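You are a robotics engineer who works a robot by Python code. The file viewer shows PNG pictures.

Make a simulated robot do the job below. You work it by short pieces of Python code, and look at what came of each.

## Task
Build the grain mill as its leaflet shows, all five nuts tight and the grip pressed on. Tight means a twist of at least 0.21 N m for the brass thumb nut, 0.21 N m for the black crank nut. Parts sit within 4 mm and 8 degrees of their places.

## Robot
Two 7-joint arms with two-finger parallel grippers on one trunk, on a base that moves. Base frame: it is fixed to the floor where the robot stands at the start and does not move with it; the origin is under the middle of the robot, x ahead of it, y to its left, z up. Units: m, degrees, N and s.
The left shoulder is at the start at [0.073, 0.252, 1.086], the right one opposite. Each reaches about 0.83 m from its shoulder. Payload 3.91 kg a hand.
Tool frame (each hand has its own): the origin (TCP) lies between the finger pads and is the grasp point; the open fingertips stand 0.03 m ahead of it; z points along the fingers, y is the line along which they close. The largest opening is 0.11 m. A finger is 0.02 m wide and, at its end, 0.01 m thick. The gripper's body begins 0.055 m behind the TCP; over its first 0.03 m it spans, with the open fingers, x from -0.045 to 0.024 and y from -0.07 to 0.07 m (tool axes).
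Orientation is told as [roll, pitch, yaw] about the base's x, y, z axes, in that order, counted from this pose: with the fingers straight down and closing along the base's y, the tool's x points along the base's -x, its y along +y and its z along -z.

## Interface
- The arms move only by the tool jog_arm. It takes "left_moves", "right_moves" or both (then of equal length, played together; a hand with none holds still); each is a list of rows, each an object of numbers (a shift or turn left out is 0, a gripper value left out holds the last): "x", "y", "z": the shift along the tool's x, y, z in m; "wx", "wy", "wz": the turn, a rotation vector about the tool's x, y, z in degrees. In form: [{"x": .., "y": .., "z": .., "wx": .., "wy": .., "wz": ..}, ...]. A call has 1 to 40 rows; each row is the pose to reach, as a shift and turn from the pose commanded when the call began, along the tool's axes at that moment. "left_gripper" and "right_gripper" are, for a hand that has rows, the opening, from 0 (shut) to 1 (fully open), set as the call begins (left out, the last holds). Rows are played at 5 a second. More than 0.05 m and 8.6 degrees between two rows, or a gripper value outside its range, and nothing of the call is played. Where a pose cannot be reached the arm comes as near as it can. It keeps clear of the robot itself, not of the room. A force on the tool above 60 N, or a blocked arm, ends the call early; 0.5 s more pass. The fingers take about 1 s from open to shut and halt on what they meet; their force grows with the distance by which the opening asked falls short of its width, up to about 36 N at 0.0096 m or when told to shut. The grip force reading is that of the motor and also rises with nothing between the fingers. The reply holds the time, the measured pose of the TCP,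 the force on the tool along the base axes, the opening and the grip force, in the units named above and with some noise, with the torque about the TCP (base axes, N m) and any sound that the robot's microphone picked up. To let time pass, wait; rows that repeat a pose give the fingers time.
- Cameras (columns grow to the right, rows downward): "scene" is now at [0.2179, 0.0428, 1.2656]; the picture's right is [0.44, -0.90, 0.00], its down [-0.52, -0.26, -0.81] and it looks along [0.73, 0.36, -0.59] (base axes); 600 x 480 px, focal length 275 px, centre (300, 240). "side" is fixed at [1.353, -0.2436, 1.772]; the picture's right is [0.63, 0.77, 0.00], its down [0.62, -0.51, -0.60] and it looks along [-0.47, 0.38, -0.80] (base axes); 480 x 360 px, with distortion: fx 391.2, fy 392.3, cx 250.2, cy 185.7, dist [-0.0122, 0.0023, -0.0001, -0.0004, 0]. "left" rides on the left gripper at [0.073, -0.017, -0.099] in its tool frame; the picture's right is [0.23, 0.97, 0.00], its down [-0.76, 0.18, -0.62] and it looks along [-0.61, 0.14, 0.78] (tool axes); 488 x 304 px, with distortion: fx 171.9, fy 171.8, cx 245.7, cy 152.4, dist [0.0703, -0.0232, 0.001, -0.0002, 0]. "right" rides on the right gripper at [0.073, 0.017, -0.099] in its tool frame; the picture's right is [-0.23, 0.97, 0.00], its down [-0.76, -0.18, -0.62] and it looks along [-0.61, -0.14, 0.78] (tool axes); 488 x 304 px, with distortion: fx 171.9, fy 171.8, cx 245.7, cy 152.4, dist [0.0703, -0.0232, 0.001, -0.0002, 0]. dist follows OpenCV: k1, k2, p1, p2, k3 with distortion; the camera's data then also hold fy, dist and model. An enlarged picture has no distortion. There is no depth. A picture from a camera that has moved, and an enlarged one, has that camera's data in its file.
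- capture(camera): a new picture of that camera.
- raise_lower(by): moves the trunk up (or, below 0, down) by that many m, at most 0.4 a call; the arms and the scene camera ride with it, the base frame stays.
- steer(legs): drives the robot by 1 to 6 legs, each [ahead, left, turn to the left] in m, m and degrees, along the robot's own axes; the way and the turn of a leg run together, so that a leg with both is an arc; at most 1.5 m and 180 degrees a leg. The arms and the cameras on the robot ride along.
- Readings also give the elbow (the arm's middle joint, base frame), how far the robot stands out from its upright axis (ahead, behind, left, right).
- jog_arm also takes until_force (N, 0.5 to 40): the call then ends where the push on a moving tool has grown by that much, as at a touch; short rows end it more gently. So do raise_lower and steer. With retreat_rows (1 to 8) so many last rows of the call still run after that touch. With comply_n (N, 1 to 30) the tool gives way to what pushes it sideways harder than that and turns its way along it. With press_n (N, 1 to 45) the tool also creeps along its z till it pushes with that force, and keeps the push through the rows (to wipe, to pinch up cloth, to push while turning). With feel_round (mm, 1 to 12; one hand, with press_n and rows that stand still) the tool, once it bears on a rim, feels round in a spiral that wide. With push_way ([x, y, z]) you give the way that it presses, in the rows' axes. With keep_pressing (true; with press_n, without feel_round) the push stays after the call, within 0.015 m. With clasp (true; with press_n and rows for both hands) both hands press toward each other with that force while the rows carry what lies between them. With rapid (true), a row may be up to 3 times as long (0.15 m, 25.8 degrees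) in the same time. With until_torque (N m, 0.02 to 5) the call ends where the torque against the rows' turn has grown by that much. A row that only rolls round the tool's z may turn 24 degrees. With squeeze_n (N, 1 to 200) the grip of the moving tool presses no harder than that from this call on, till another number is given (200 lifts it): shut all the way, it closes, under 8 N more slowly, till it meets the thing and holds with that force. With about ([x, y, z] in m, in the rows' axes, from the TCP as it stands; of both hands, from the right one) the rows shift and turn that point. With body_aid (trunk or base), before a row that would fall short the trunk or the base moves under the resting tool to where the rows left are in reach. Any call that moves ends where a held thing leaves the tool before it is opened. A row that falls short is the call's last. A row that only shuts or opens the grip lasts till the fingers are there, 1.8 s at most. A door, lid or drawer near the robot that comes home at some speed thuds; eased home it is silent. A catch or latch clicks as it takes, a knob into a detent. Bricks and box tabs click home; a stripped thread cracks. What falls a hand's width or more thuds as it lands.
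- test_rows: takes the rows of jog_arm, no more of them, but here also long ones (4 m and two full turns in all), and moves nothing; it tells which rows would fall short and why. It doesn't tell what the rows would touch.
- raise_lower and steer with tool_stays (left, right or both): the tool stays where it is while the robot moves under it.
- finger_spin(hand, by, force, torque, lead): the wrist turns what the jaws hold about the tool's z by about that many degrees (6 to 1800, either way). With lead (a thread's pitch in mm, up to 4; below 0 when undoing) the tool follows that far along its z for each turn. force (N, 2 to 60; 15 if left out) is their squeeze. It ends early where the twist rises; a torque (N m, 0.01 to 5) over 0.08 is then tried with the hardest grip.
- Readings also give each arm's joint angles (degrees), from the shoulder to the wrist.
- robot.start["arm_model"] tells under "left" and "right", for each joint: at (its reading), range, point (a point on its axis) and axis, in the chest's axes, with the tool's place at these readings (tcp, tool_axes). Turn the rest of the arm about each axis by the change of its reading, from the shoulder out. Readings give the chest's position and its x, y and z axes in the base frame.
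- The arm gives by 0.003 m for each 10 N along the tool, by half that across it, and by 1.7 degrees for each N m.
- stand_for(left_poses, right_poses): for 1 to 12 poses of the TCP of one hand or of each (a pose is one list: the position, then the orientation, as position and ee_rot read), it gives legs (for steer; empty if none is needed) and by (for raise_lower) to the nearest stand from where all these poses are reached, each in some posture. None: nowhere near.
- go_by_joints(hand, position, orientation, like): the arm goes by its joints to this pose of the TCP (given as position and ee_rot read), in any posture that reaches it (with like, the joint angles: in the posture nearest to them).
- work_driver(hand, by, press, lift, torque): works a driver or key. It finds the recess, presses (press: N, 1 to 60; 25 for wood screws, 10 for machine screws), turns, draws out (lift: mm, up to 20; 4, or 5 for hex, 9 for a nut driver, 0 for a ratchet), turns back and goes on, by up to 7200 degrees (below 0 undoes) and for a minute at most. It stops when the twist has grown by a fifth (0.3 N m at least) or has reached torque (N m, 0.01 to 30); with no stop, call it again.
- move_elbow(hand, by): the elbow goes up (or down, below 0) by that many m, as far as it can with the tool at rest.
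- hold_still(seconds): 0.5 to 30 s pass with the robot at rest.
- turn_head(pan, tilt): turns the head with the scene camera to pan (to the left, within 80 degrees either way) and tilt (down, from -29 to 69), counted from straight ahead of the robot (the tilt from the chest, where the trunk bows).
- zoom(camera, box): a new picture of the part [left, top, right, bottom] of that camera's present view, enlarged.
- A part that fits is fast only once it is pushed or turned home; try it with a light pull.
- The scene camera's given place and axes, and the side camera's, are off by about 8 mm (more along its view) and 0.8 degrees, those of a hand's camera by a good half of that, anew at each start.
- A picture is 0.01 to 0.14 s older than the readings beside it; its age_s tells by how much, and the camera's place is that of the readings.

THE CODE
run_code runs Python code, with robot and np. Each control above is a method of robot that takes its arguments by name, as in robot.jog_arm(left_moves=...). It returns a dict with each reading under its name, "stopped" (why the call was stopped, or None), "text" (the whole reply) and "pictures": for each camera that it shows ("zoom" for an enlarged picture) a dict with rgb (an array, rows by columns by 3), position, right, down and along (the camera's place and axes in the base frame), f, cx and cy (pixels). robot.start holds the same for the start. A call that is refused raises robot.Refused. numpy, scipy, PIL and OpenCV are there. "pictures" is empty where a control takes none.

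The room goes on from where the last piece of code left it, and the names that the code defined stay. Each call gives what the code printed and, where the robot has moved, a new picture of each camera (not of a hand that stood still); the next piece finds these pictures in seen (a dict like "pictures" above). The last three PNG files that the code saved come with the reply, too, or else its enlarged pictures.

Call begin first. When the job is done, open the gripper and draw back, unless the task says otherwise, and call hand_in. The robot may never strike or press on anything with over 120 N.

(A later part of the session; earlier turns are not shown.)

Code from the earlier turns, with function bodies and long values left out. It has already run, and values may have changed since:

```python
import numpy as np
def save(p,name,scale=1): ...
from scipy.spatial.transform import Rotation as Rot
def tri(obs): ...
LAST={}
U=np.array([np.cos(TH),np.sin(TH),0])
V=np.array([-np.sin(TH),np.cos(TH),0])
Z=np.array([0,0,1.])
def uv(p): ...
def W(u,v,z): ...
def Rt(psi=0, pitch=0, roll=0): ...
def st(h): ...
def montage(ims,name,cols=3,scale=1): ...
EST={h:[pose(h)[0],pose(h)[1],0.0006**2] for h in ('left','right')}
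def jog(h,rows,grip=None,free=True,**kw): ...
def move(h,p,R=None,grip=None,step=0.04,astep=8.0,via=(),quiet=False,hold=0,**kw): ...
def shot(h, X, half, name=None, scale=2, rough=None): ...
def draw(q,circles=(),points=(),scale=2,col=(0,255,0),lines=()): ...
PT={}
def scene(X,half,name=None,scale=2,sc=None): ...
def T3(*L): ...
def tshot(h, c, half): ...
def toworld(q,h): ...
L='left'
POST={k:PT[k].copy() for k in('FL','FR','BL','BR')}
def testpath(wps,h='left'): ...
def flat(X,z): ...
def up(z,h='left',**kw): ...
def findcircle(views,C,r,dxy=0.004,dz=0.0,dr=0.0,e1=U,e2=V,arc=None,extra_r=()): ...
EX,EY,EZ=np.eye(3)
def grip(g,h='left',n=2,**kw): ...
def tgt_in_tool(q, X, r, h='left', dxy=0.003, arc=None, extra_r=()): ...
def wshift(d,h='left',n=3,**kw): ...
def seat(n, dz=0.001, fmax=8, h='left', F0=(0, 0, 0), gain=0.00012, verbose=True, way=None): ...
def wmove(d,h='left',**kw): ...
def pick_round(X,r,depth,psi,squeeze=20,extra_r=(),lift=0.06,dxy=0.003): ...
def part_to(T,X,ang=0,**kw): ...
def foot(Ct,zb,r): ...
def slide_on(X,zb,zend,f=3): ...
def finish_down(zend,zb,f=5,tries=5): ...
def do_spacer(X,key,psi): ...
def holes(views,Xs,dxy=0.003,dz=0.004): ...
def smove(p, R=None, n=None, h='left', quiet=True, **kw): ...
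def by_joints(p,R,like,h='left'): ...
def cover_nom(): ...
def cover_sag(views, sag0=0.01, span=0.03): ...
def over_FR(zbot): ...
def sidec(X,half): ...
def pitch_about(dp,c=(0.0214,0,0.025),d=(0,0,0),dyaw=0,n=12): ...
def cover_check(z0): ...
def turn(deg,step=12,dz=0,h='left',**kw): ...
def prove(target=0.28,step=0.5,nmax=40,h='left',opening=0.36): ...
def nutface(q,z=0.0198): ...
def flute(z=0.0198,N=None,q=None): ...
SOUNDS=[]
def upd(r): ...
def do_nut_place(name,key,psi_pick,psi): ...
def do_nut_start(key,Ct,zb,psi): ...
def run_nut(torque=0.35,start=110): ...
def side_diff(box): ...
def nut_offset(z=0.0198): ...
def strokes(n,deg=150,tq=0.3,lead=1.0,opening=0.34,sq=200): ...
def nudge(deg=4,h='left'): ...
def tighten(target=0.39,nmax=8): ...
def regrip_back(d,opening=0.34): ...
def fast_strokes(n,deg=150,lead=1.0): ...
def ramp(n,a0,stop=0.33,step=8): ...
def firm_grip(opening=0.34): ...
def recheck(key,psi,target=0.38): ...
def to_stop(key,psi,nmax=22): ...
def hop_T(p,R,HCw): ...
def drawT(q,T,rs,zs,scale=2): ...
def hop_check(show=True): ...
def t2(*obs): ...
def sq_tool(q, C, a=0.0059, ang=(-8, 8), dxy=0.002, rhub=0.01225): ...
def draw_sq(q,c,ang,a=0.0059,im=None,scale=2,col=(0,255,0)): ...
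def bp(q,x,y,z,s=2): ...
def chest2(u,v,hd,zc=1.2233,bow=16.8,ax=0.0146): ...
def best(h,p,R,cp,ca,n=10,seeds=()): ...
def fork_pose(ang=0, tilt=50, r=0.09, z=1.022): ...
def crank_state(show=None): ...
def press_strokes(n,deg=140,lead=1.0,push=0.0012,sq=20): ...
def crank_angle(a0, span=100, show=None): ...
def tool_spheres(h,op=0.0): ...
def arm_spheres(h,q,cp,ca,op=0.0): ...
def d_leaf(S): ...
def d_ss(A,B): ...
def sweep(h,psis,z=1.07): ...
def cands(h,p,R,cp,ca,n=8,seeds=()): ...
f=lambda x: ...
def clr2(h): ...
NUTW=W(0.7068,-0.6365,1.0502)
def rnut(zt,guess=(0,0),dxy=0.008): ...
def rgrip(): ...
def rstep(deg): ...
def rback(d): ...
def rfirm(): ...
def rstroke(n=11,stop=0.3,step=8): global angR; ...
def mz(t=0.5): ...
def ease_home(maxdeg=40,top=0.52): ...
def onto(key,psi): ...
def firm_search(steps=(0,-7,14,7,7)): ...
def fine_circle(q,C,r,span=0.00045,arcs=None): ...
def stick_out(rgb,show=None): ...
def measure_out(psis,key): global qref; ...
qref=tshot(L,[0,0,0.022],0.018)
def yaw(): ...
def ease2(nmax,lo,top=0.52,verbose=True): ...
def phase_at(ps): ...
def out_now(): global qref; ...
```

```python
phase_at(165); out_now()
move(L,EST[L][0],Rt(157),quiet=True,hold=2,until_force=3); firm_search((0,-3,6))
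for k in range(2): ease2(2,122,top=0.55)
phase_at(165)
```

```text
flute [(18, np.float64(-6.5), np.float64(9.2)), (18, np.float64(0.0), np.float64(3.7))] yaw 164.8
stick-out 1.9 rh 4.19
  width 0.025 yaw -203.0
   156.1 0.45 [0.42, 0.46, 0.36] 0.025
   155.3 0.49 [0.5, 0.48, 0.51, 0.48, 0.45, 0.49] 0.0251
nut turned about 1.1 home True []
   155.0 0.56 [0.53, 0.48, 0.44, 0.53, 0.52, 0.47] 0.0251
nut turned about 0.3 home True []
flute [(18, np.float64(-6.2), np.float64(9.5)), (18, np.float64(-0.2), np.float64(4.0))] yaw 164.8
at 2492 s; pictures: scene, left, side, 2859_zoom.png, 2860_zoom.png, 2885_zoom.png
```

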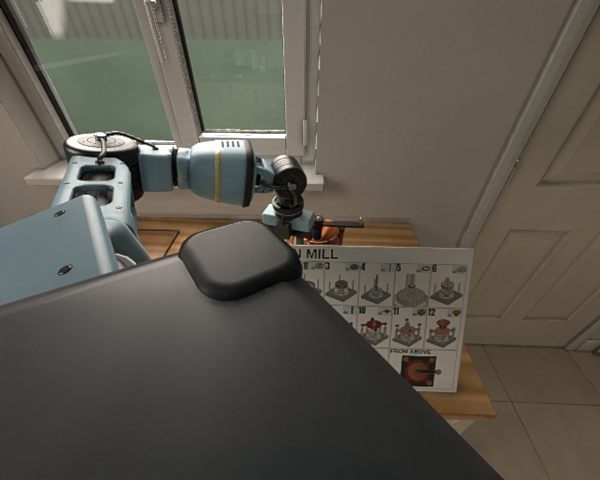

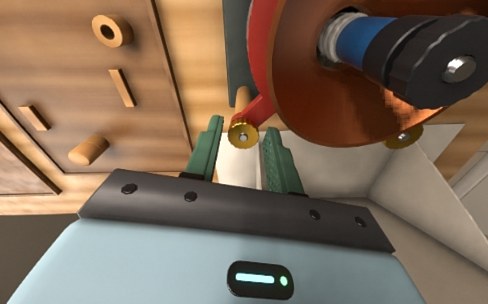

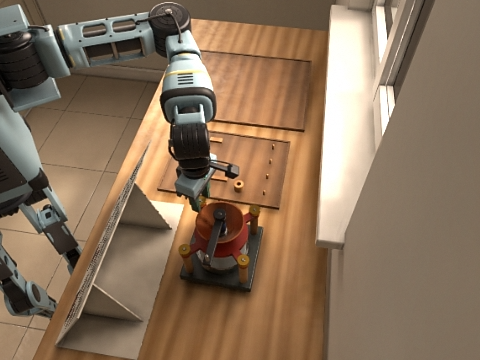

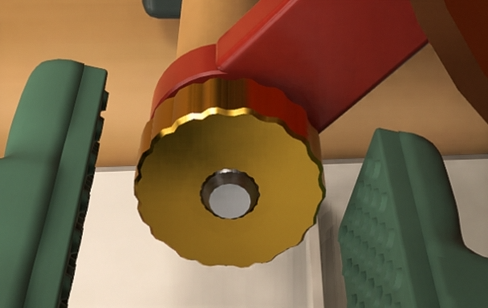

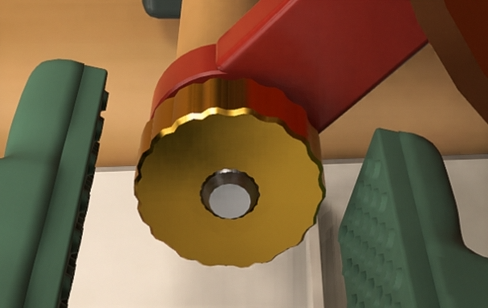

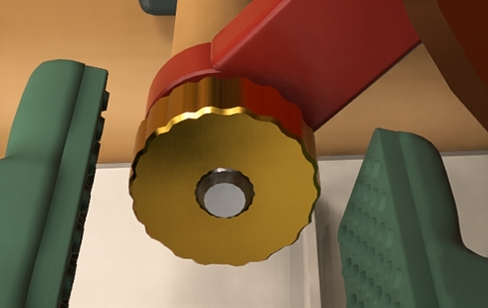

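```python
move(L,EST[L][0],Rt(140),quiet=True); r=move(L,flat(EST[L][0],1.125),quiet=True,step=0.012,until_force=3)
move(L,flat(POST['BL'],1.125),Rt(56),quiet=True,step=0.02); clr2(L)
print(testpath([(flat(POST['BL'],1.005),Rt(56)),(flat(POST['BL'],1.005),Rt(20))]))
onto('BL',56); out_now()
if firm_search((0,-5,10,-15,-7)):
    home=ease2(30,25,top=0.55,verbose=True)
clr2(L)
```

```text
left q [108.  74. -97.  73. -88.  96. -74.] leaflet gap 0.15 other arm gap 0.38 chest z 1.2636
every row is in reach
   left q [108.  74. -97.  73. -88.  95. -74.] leaflet gap 0.15 other arm gap 0.38 chest z 1.2636
above [ 1.3821 -1.2316 44.7799] 1.0
   left q [  94.   73. -100.   72.  -87.   79.  -74.] leaflet gap 0.119 other arm gap 0.38 chest z 1.2636
  q [  94.   73. -100.   72.  -87.   79.  -74.] elbow [ 0.559 -0.357  1.252] upper 0.191 fore 0.179 chest z 1.2636
[ 0.7  0.5 19.8] 0.97
stick-out 1.85 rh 4.19
  width 0.0251 yaw 56.2
   55.1 0.41 [0.24] 0.0251
   53.5 0.43 [0.28] 0.0251
   52.2 0.44 [0.32] 0.0251
   51.4 0.41 [0.21] 0.0251
   49.5 0.45 [0.25] 0.0251
   48.7 0.46 [0.25] 0.0251
   47.2 0.53 [0.31] 0.0255
   46.1 0.46 [0.31] 0.0255
   45.4 0.49 [0.49, 0.47, 0.48, 0.52, 0.51, 0.49] 0.0255
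nut turned about 8.4 home True []
   left q [ 94.  73. -99.  72. -87.  79. -84.] leaflet gap 0.119 other arm gap 0.38 chest z 1.2639
at 2523 s; pictures: scene, left, side, 2893_zoom.png, 2896_zoom.png, 2898_zoom.png
```

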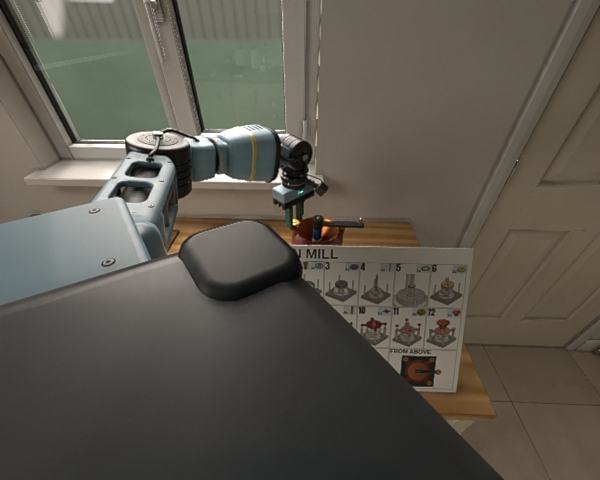

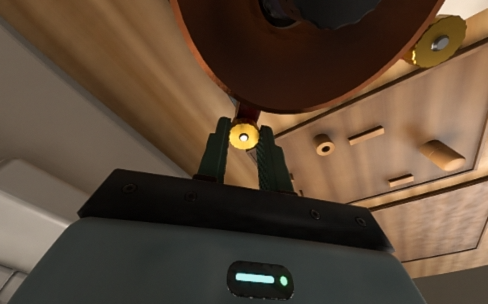

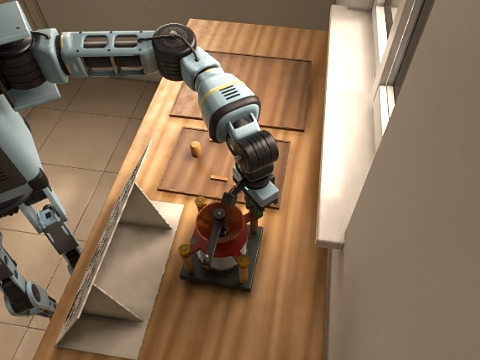

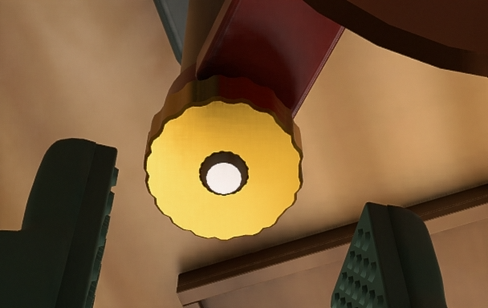

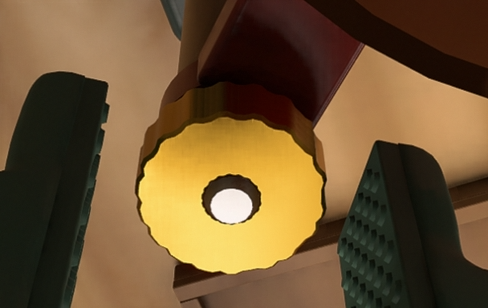

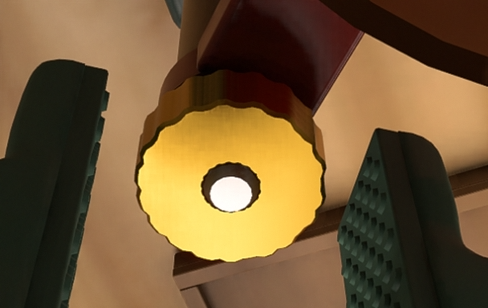

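```python
ease2(1,25,top=0.55)
jog(L,[{'wz':-0.8}]*2,free=False); jog(L,[{'x':0}]*3,grip=0.35,free=False)
r=move(L,flat(EST[L][0],1.12),quiet=True,step=0.012,until_force=3)
GP=PT['grip'].copy(); print(uv(GP))
for ps in (0,45,90):
    print(ps,testpath([(W(0.70,-0.42,1.10),Rt(ps)),(flat(GP,1.0),Rt(ps)),(flat(GP,0.905),Rt(ps))]))
```

```text
44.6 0.55 [0.51, 0.53, 0.49, 0.51, 0.48, 0.48] 0.0256
nut turned about 0.2 home True []
[ 0.5542 -0.3128  0.904 ]
0 every row is in reach
45 every row is in reach
90 every row is in reach
at 2534 s; pictures: scene, left, side
```

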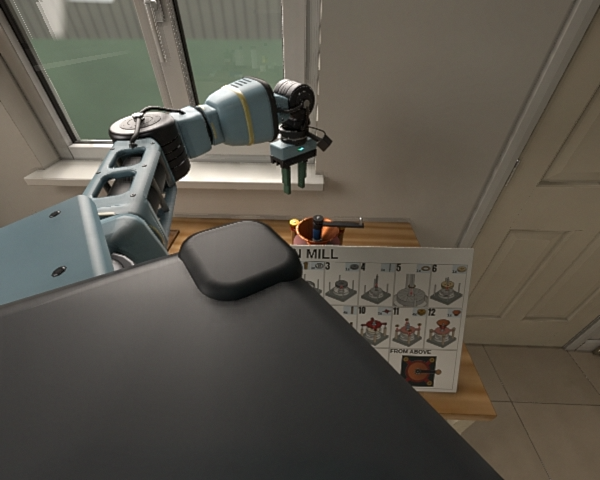

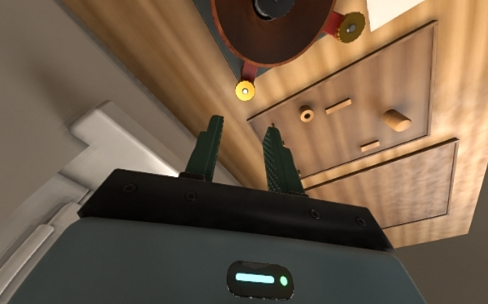

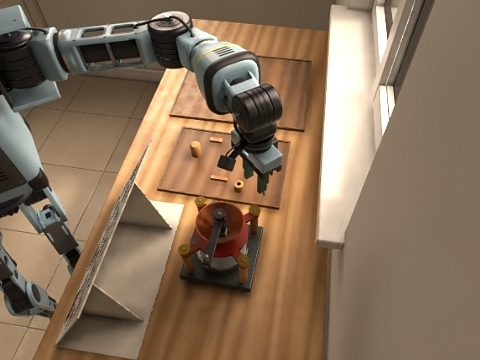

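```python
move(L,flat(GP,1.0),Rt(45),via=[(W(0.70,-0.42,1.10),Rt(45))],quiet=True,step=0.025,grip=0.42); clr2(L)
r=move(L,flat(GP,0.904+0.042),quiet=True,step=0.012,until_force=3,hold=2); clr2(L); st(L)
qg=shot(L,flat(GP,0.888),0.035); sg=sidec(flat(GP,0.882),0.04)
C,r_,e=findcircle([qg,sg],GP,0.0125,dxy=0.003,dz=0.003,dr=0.002); print(uv(C),r_,e)
montage([draw(qg,[(C,r_),(flat(C,0.858),0.014)]),draw(sg,[(C,r_),(flat(C,0.858),0.014)])],'a.png',1)
```

```text
off by [-2.9  4.1  5.2]
   left q [ 105.  136. -105.  125. -101.   86.  -93.] leaflet gap 0.092 other arm gap 0.38 chest z 1.2631
   left q [ 108.  134. -117.  121. -107.   78.  -92.] leaflet gap 0.088 other arm gap 0.38 chest z 1.2635
left uvz [ 0.5558 -0.3149  0.9456] rpy [ 0.2 -0.2 45. ] F [-0.2 -0.4 -0.4] M [-0.04  0.01  0.04] w 0.0464 gf 0.0
[ 0.5546 -0.3126  0.9048] 0.013119230769230768 0.6
at 2542 s; pictures: scene, left, side, a.png
```

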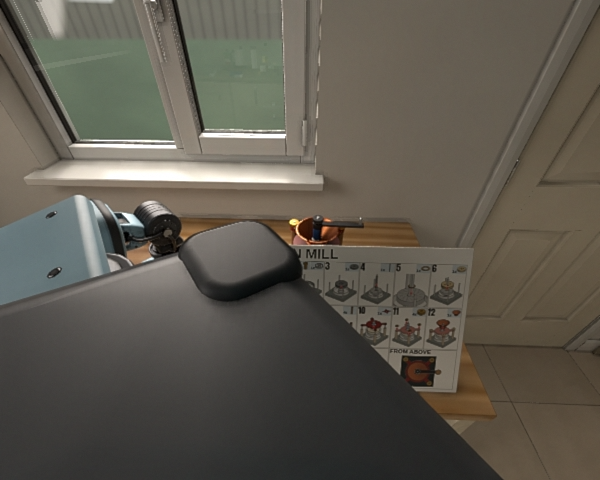

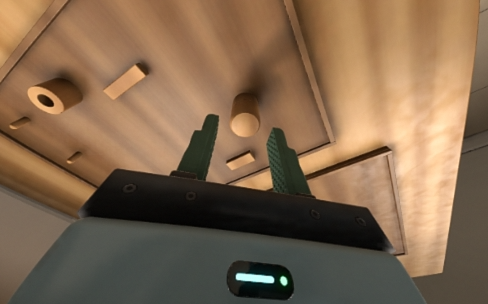

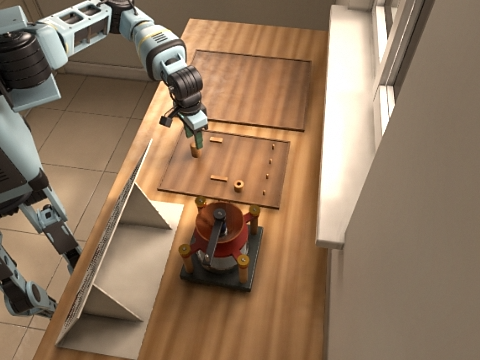

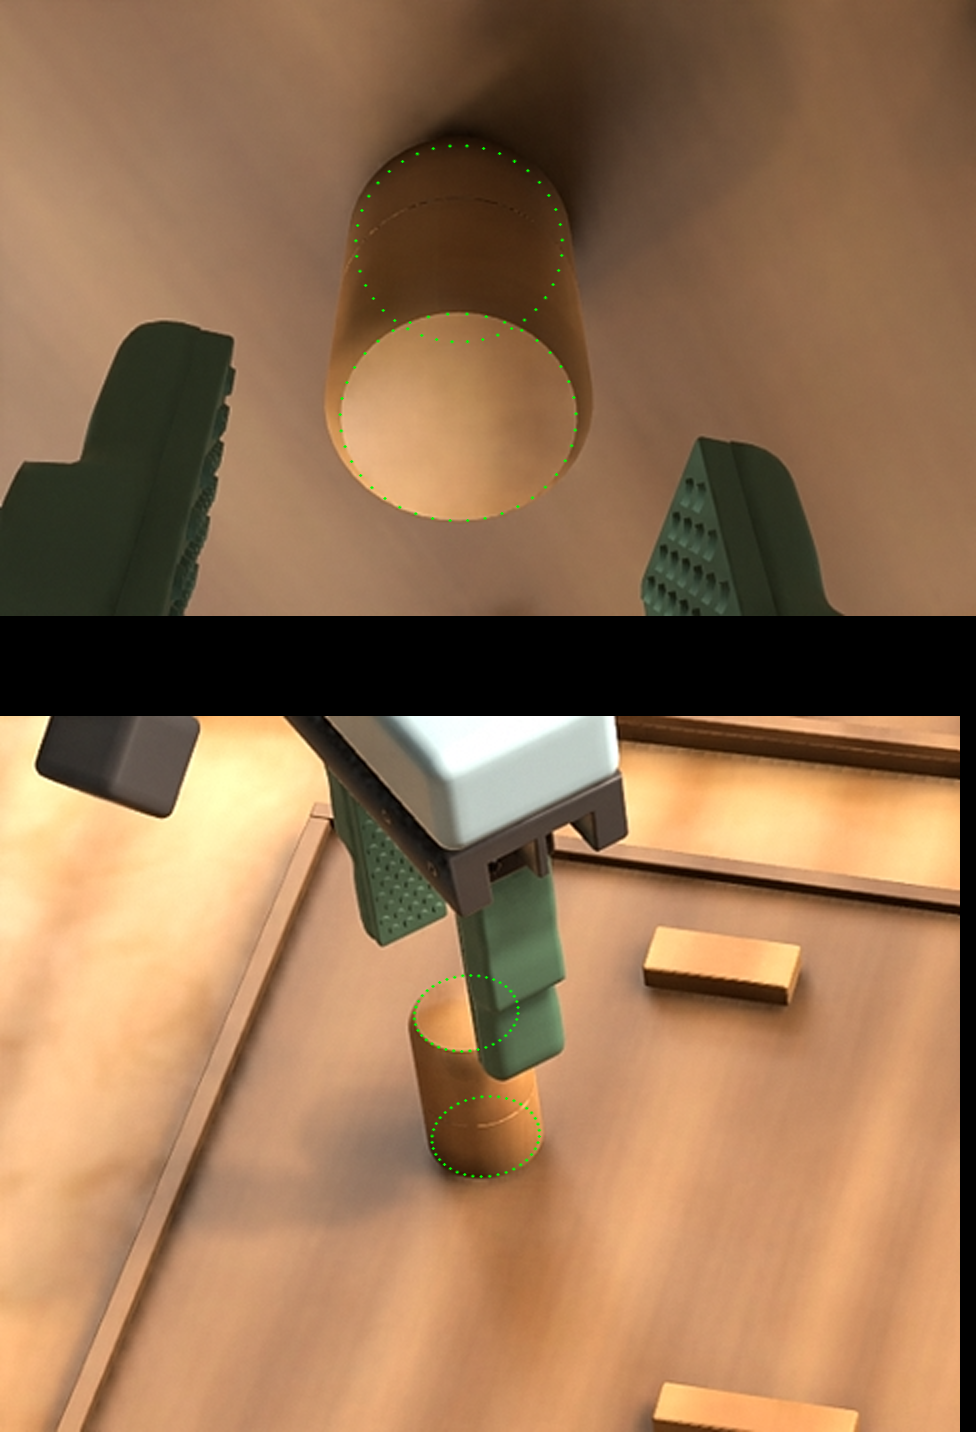

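```python
GP=C.copy()
Cg=pick_round(flat(GP,0.9048),0.0131,0.028,45,squeeze=200,lift=0.05); clr2(L); zbG=Cg[2]+0.0468; print(Cg,zbG)
```

```text
above [ 0.3014  0.5466 37.6146] 0.85
round [-0.0277 -1.8259  2.0041] 0.82 [ 0.5538 -0.3127  0.9068]
left uvz [ 0.5522 -0.3127  0.9069] rpy [-0.2  0.2 44.9] F [-1.3 -0.2  0.2] M [-0.01  0.01  0.04] w 0.0287 gf 35.8
  >> left joints allow a turn about the tool's z of: [80.0, -270.0]
left uvz [ 0.5542 -0.3121  0.9566] rpy [-0.2  0.2 44.9] F [ 0.7  0.5 -0.7] M [-0.03 -0.02  0.  ] w 0.0287 gf 36.1
  >> left joints allow a turn about the tool's z of: [80.0, -270.0]
held [-0.1     0.3     2.0041] 0.73
   left q [ 106.  135. -115.  122. -106.   79.  -93.] leaflet gap 0.09 other arm gap 0.38 chest z 1.2634
[-0.0001  0.0003  0.002 ] 0.048804133307598606
at 2549 s; pictures: scene, left, side, a.png
```

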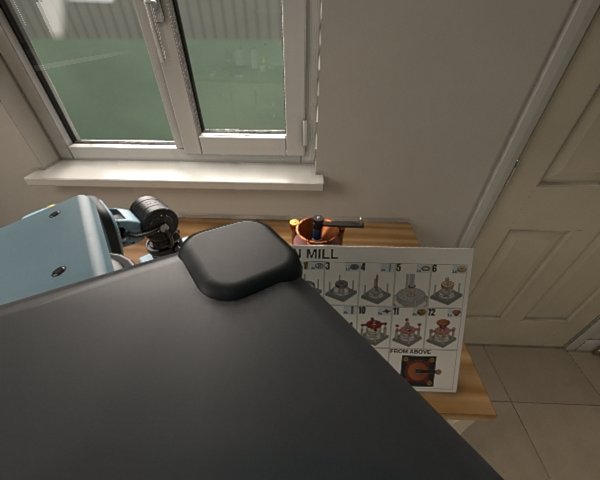

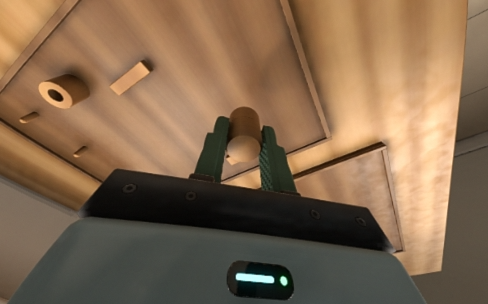

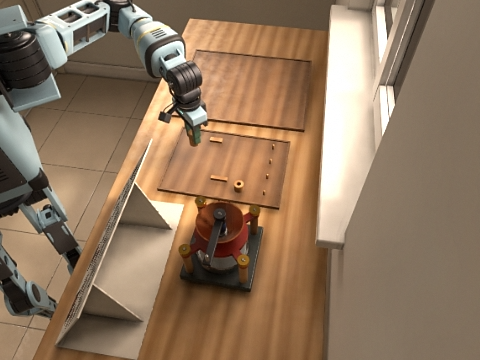

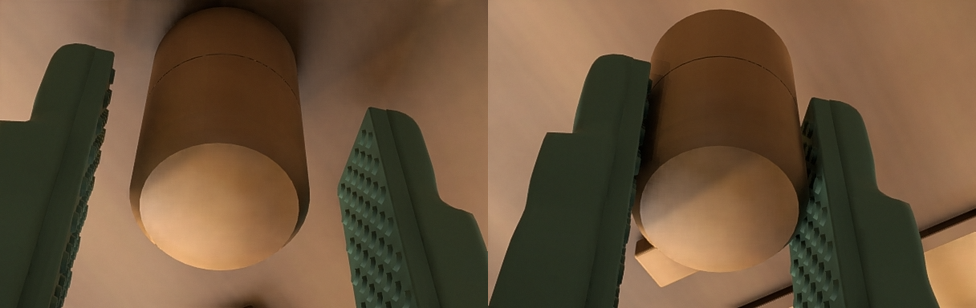

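```python
q=tshot(L,[0,0,0.03],0.028); Cb,rb,e=findcircle([q],[Cg[0],Cg[1],zbG],0.0145,dxy=0.0012,dr=0.0006,e1=EX,e2=EY,arc=(-70,70)); print('bottom',Cb*1000,rb,e)
up(1.04,step=0.02); move(L,W(0.70,-0.44,1.13),Rt(90),quiet=True,step=0.02); clr2(L)
PINW=flat(NUTW,1.0545)+Rot.from_euler('z',-0.5,degrees=True).as_matrix()@(-V)*0.1093
move(L,flat(PINW,1.155),Rt(135),quiet=True,step=0.02,via=[(W(0.705,-0.56,1.15),Rt(110))],hold=2); clr2(L); st(L)
q=tshot(L,[0,0,0.075],0.03); Ch,e=tgt_in_tool(q,PINW,0.0025,dxy=0.004); print(Ch*1000,e)
sp=sidec(PINW+Z*0.02,0.05); sc_=scene(PINW+Z*0.02,0.04)
montage([drawT(q,dict(C=Ch,e1=EX,e2=EY,e3=EZ),[0.0025],[0],scale=2)],'a.png',1); montage([draw(sp,points=[PINW],scale=1),draw(sc_,points=[PINW],scale=1)],'b.png',2,scale=1.3)
```

```text
bottom [ 0.1     0.2    48.8041] 0.014950000000000001 0.98
   left q [105.  99. -88.  98. -90. 101. -40.] leaflet gap 0.138 other arm gap 0.38 chest z 1.2634
   left q [104.  53. -89.  71. -88.  99.  25.] leaflet gap 0.118 other arm gap 0.38 chest z 1.2648
left uvz [ 0.7061 -0.7464  1.1529] rpy [ -0.2   0.2 135. ] F [ 0.2  0.6 -0.4] M [-0.01 -0.01  0.04] w 0.0287 gf 35.8
[-4.704  -0.2684 99.0731] 0.74
at 2558 s; pictures: scene, left, side, a.png, b.png
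```

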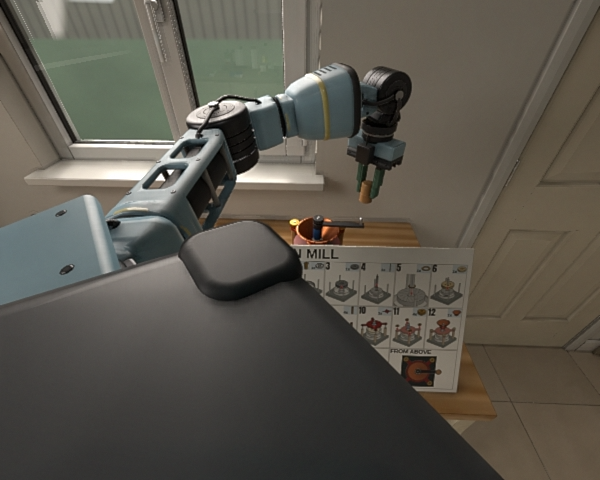

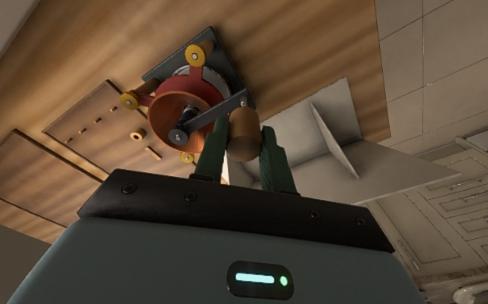

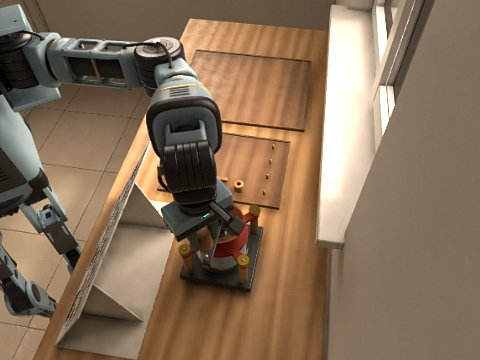

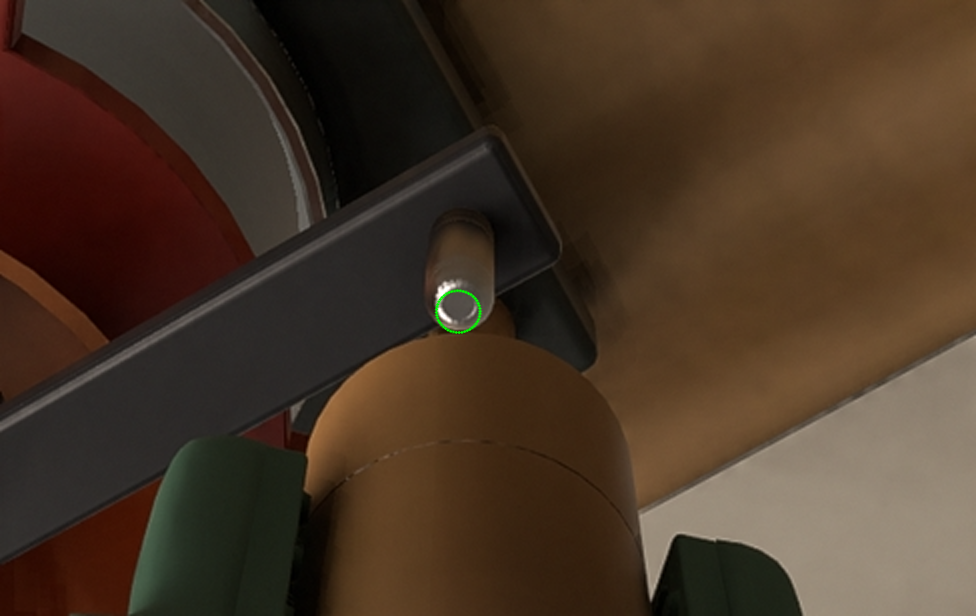

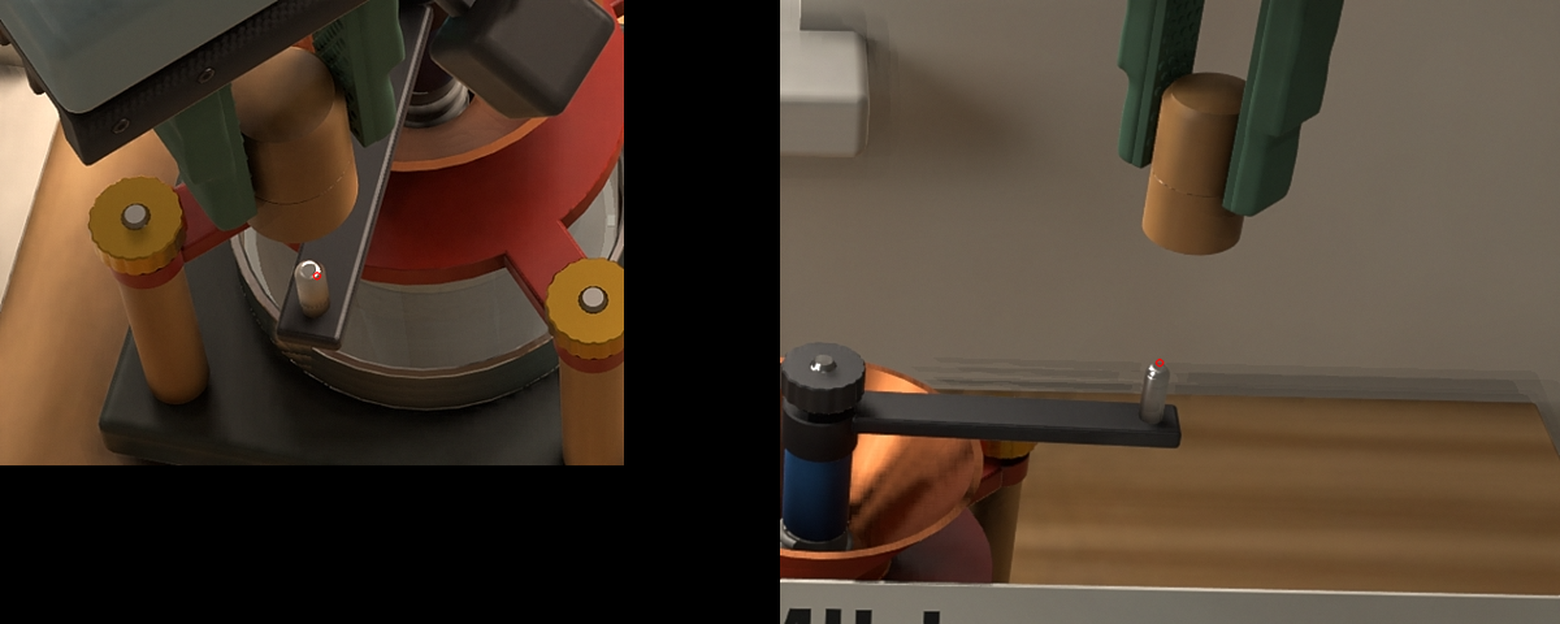

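```python
f=lambda x:(x+0.5)/1.3-0.5; g2=lambda x:(x+0.5)/2-0.5
qw=toworld(q,L)
P3,e=tri([(qw,g2(457),g2(305)),(sp,f(310),f(270)),(sc_,f(376),f(367))]); print(uv(P3),e)
P2,e=tri([(sp,f(310),f(270)),(sc_,f(376),f(367))]); print(uv(P2),e)
PINW=P3
R=Rt(135); move(L,flat(PINW,1.155)-R@np.array([Cb[0],Cb[1],0]),R,quiet=True,hold=2)
def pin_in_tool():
    q=tshot(L,[0,0,0.085],0.02); p,R=EST[L][:2]
    C,r_,e=findcircle([q],R.T@(PINW-p),0.0018,dxy=0.002,dr=0.0003,e1=R.T@U,e2=R.T@V); return C,r_,e,q
ims=[]
for ps in (135,90,180):
    R=Rt(ps); move(L,flat(PINW,1.158)-R@np.array([Cb[0],Cb[1],0]),R,quiet=True,hold=2); C,r_,e,q=pin_in_tool(); p,R=EST[L][:2]
    print(ps,C*1000,round(r_*1000,2),e,'world',uv(p+R@C)); ims.append(drawT(q,dict(C=C,e1=EX,e2=EY,e3=EZ),[r_,0.004],[0,0.0205],scale=1))
montage(ims,'a.png',3,scale=1.3)
```

```text
[ 0.7036 -0.7439  1.0543] [0.0009, 0.0004, 0.0005]
[ 0.7037 -0.7444  1.0542] [0.0001, 0.0001]
135 [ -0.6859  -0.6486 104.0985] 1.95 0.71 world [ 0.7035 -0.7431  1.0543]
90 [ -1.2229  -1.0149 104.0903] 2.25 0.76 world [ 0.7046 -0.7429  1.0543]
180 [ -0.5712  -0.3258 103.4165] 1.95 0.78 world [ 0.7031 -0.7437  1.0543]
at 2564 s; pictures: scene, left, side, a.png
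```

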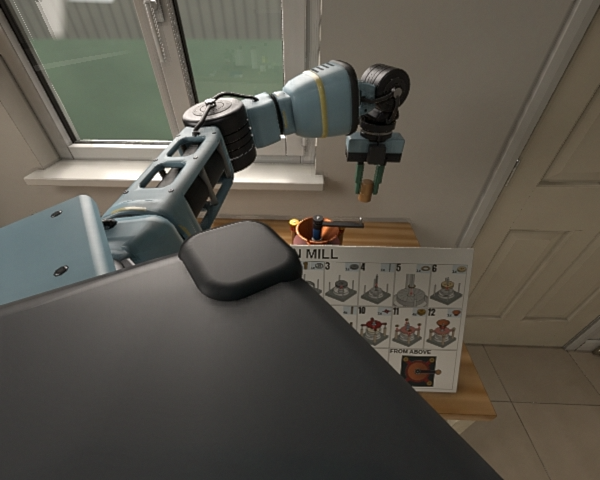

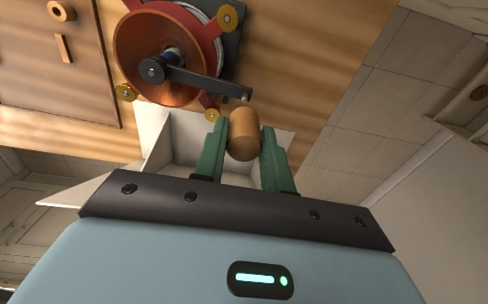

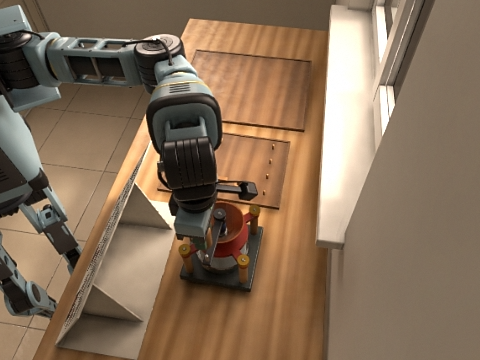

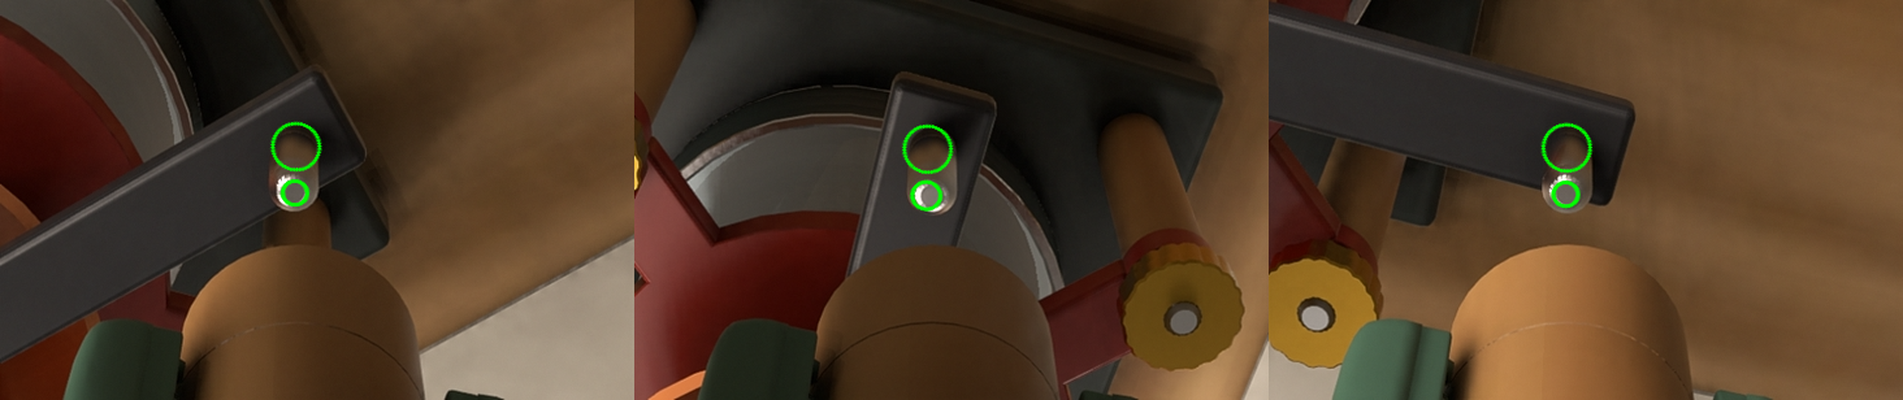

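```python
PINW=W(0.7036,-0.7435,1.0543); R=Rt(180)
move(L,flat(PINW,1.158)-R@np.array([Cb[0],Cb[1],0]),R,quiet=True,hold=1)
r=move(L,flat(EST[L][0],1.0543+zbG+0.005),quiet=True,step=0.008,until_force=3,hold=2); st(L); clr2(L)
p,R=EST[L][:2]; Bw=p+R@np.array([Cb[0],Cb[1],zbG]); print(uv(Bw))
sp=sidec(PINW,0.04); sc_=scene(PINW,0.03)
for v_ in (sp,sc_):
    C,r_,e=findcircle([v_],Bw,0.015,dxy=0.002,arc=((-130,10) if v_ is sp else (110,250))); print(uv(C),e)
montage([draw(sp,[(Bw,0.015)],points=[PINW],scale=2),draw(sc_,[(Bw,0.015)],points=[PINW],scale=2)],'a.png',2,scale=0.75)
```

```text
left uvz [ 0.7043 -0.7431  1.1084] rpy [  0.2   0.  179.8] F [-0.6 -0.2  0.8] M [-0.04  0.02  0.03] w 0.0287 gf 35.8
   left q [101.  55. -91.  74. -88.  93.  71.] leaflet gap 0.108 other arm gap 0.38 chest z 1.2653
[ 0.7039 -0.7434  1.0594]
[ 0.7035 -0.744   1.0594] 0.48
[ 0.7049 -0.7445  1.0594] 0.73
at 2567 s; pictures: scene, left, side, a.png
```

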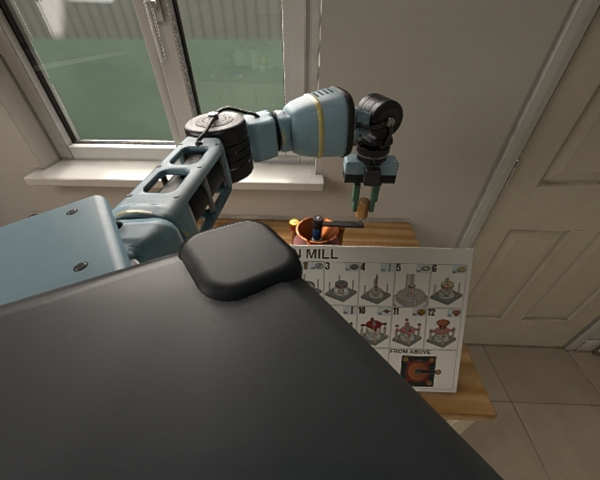

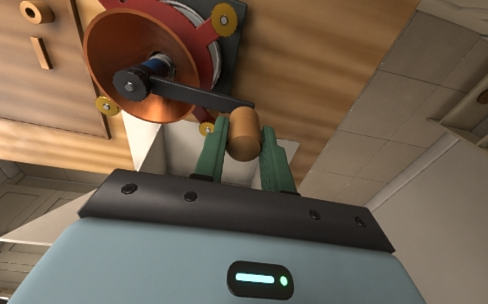

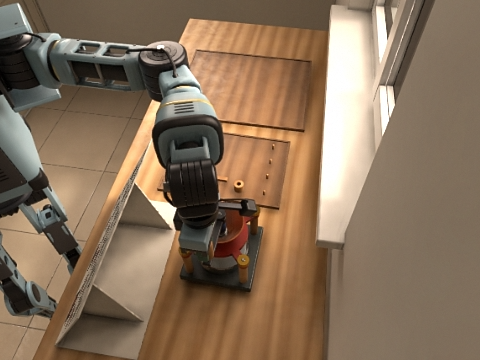

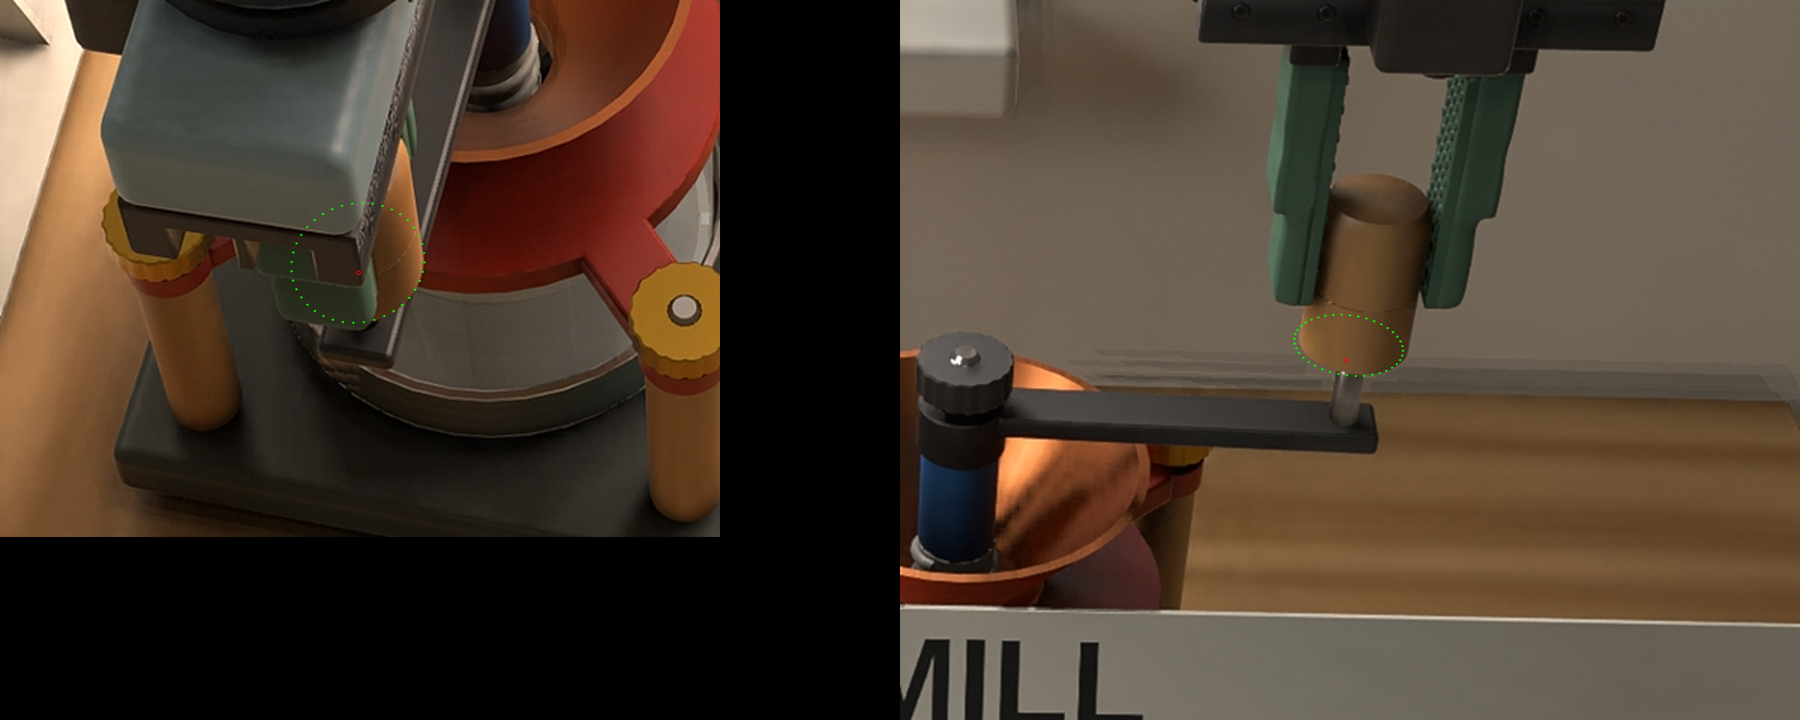

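```python
wshift(W(-0.0003,0,0))
r=wmove(-Z*0.026,step=0.001,until_force=3,quiet=True); st(L); print('grip bottom',EST[L][0][2]-zbG)
def gview(name='a.png'):
    s=scene(W(0.705,-0.70,1.045),0.045); save(s,name,1.6); return s
s0=gview()
```

```text
SOUND: heard: snap
STOPPED: stopped in row 27 (left hand): the force on the tool changed by as much as was asked; the commanded pose now lies on the row's line, as far along as the tool got
left uvz [ 0.7042 -0.7425  1.0844] rpy [  0.5  -0.1 179.9] F [-0.5  2.3 -5.3] M [-0.28  0.01 -0.01] w 0.0287 gf 35.7
grip bottom 1.0355958666924014
at 2574 s; pictures: scene, left, side, a.png
```

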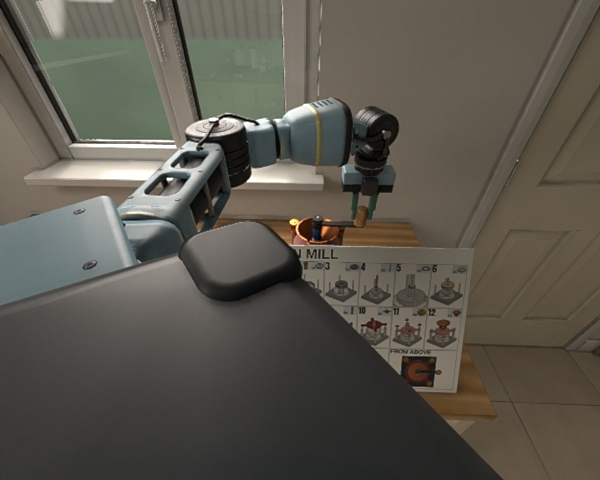

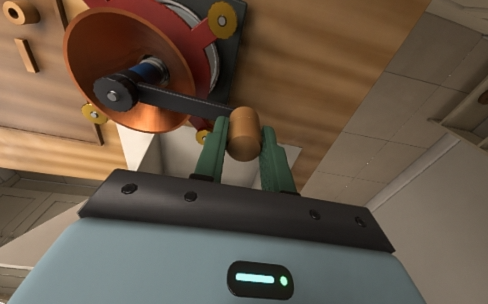

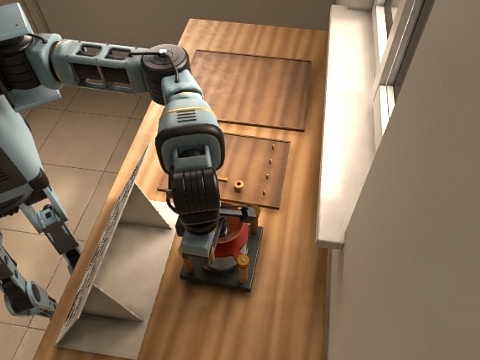

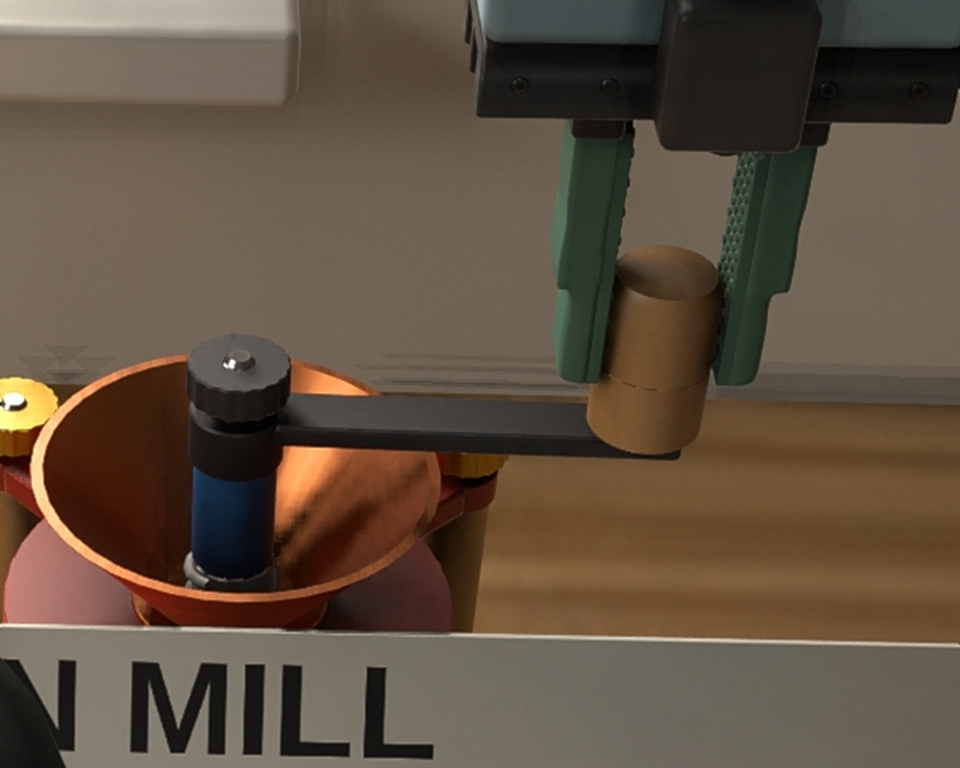

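```python
print(upd(robot.hold_still(seconds=0.5))['left_contact_force'])
seat(7,dz=0.0007,fmax=7)
s1=gview('b.png')
for i in range(6):
    if LAST['left_contact_force'][2]<1.5: break
    r=wshift(Z*0.0007,free=False); print(np.round(uv(r['left_contact_force']),1))
grip(0.42,n=4); r=move(L,flat(EST[L][0],1.16),quiet=True,step=0.01,until_force=3); st(L); print(SOUNDS)
s2=gview('a.png')
```

```text
[-1.5, 2.5, -6.9]
  cmd [ 0.7042 -0.7421  1.0837] meas [ 0.7026 -0.7416  1.0884] F [-0.   1.5 -7. ] M [-0.33 -0.   -0.03] 0.0287
off by [-3.1  1.3 18.7]
left uvz [ 0.7011 -0.7408  1.1024] rpy [  0.   -0.1 179.9] F [ 0.1 -0.3 -0.1] M [ 0.   -0.01  0.  ] w 0.0456 gf 0.0
  >> left joints allow a turn about the tool's z of: [240.0, -100.0]
off by [  2.3  -2.9 -14.8]
left uvz [ 0.7034 -0.7437  1.1452] rpy [ -0.1  -0.1 179.9] F [-0.  -0.6 -0.8] M [-0.02 -0.02  0.01] w 0.0456 gf 0.1
[(2573.8, 'heard: snap')]
at 2581 s; pictures: scene, right, left, side, b.png, a.png
```

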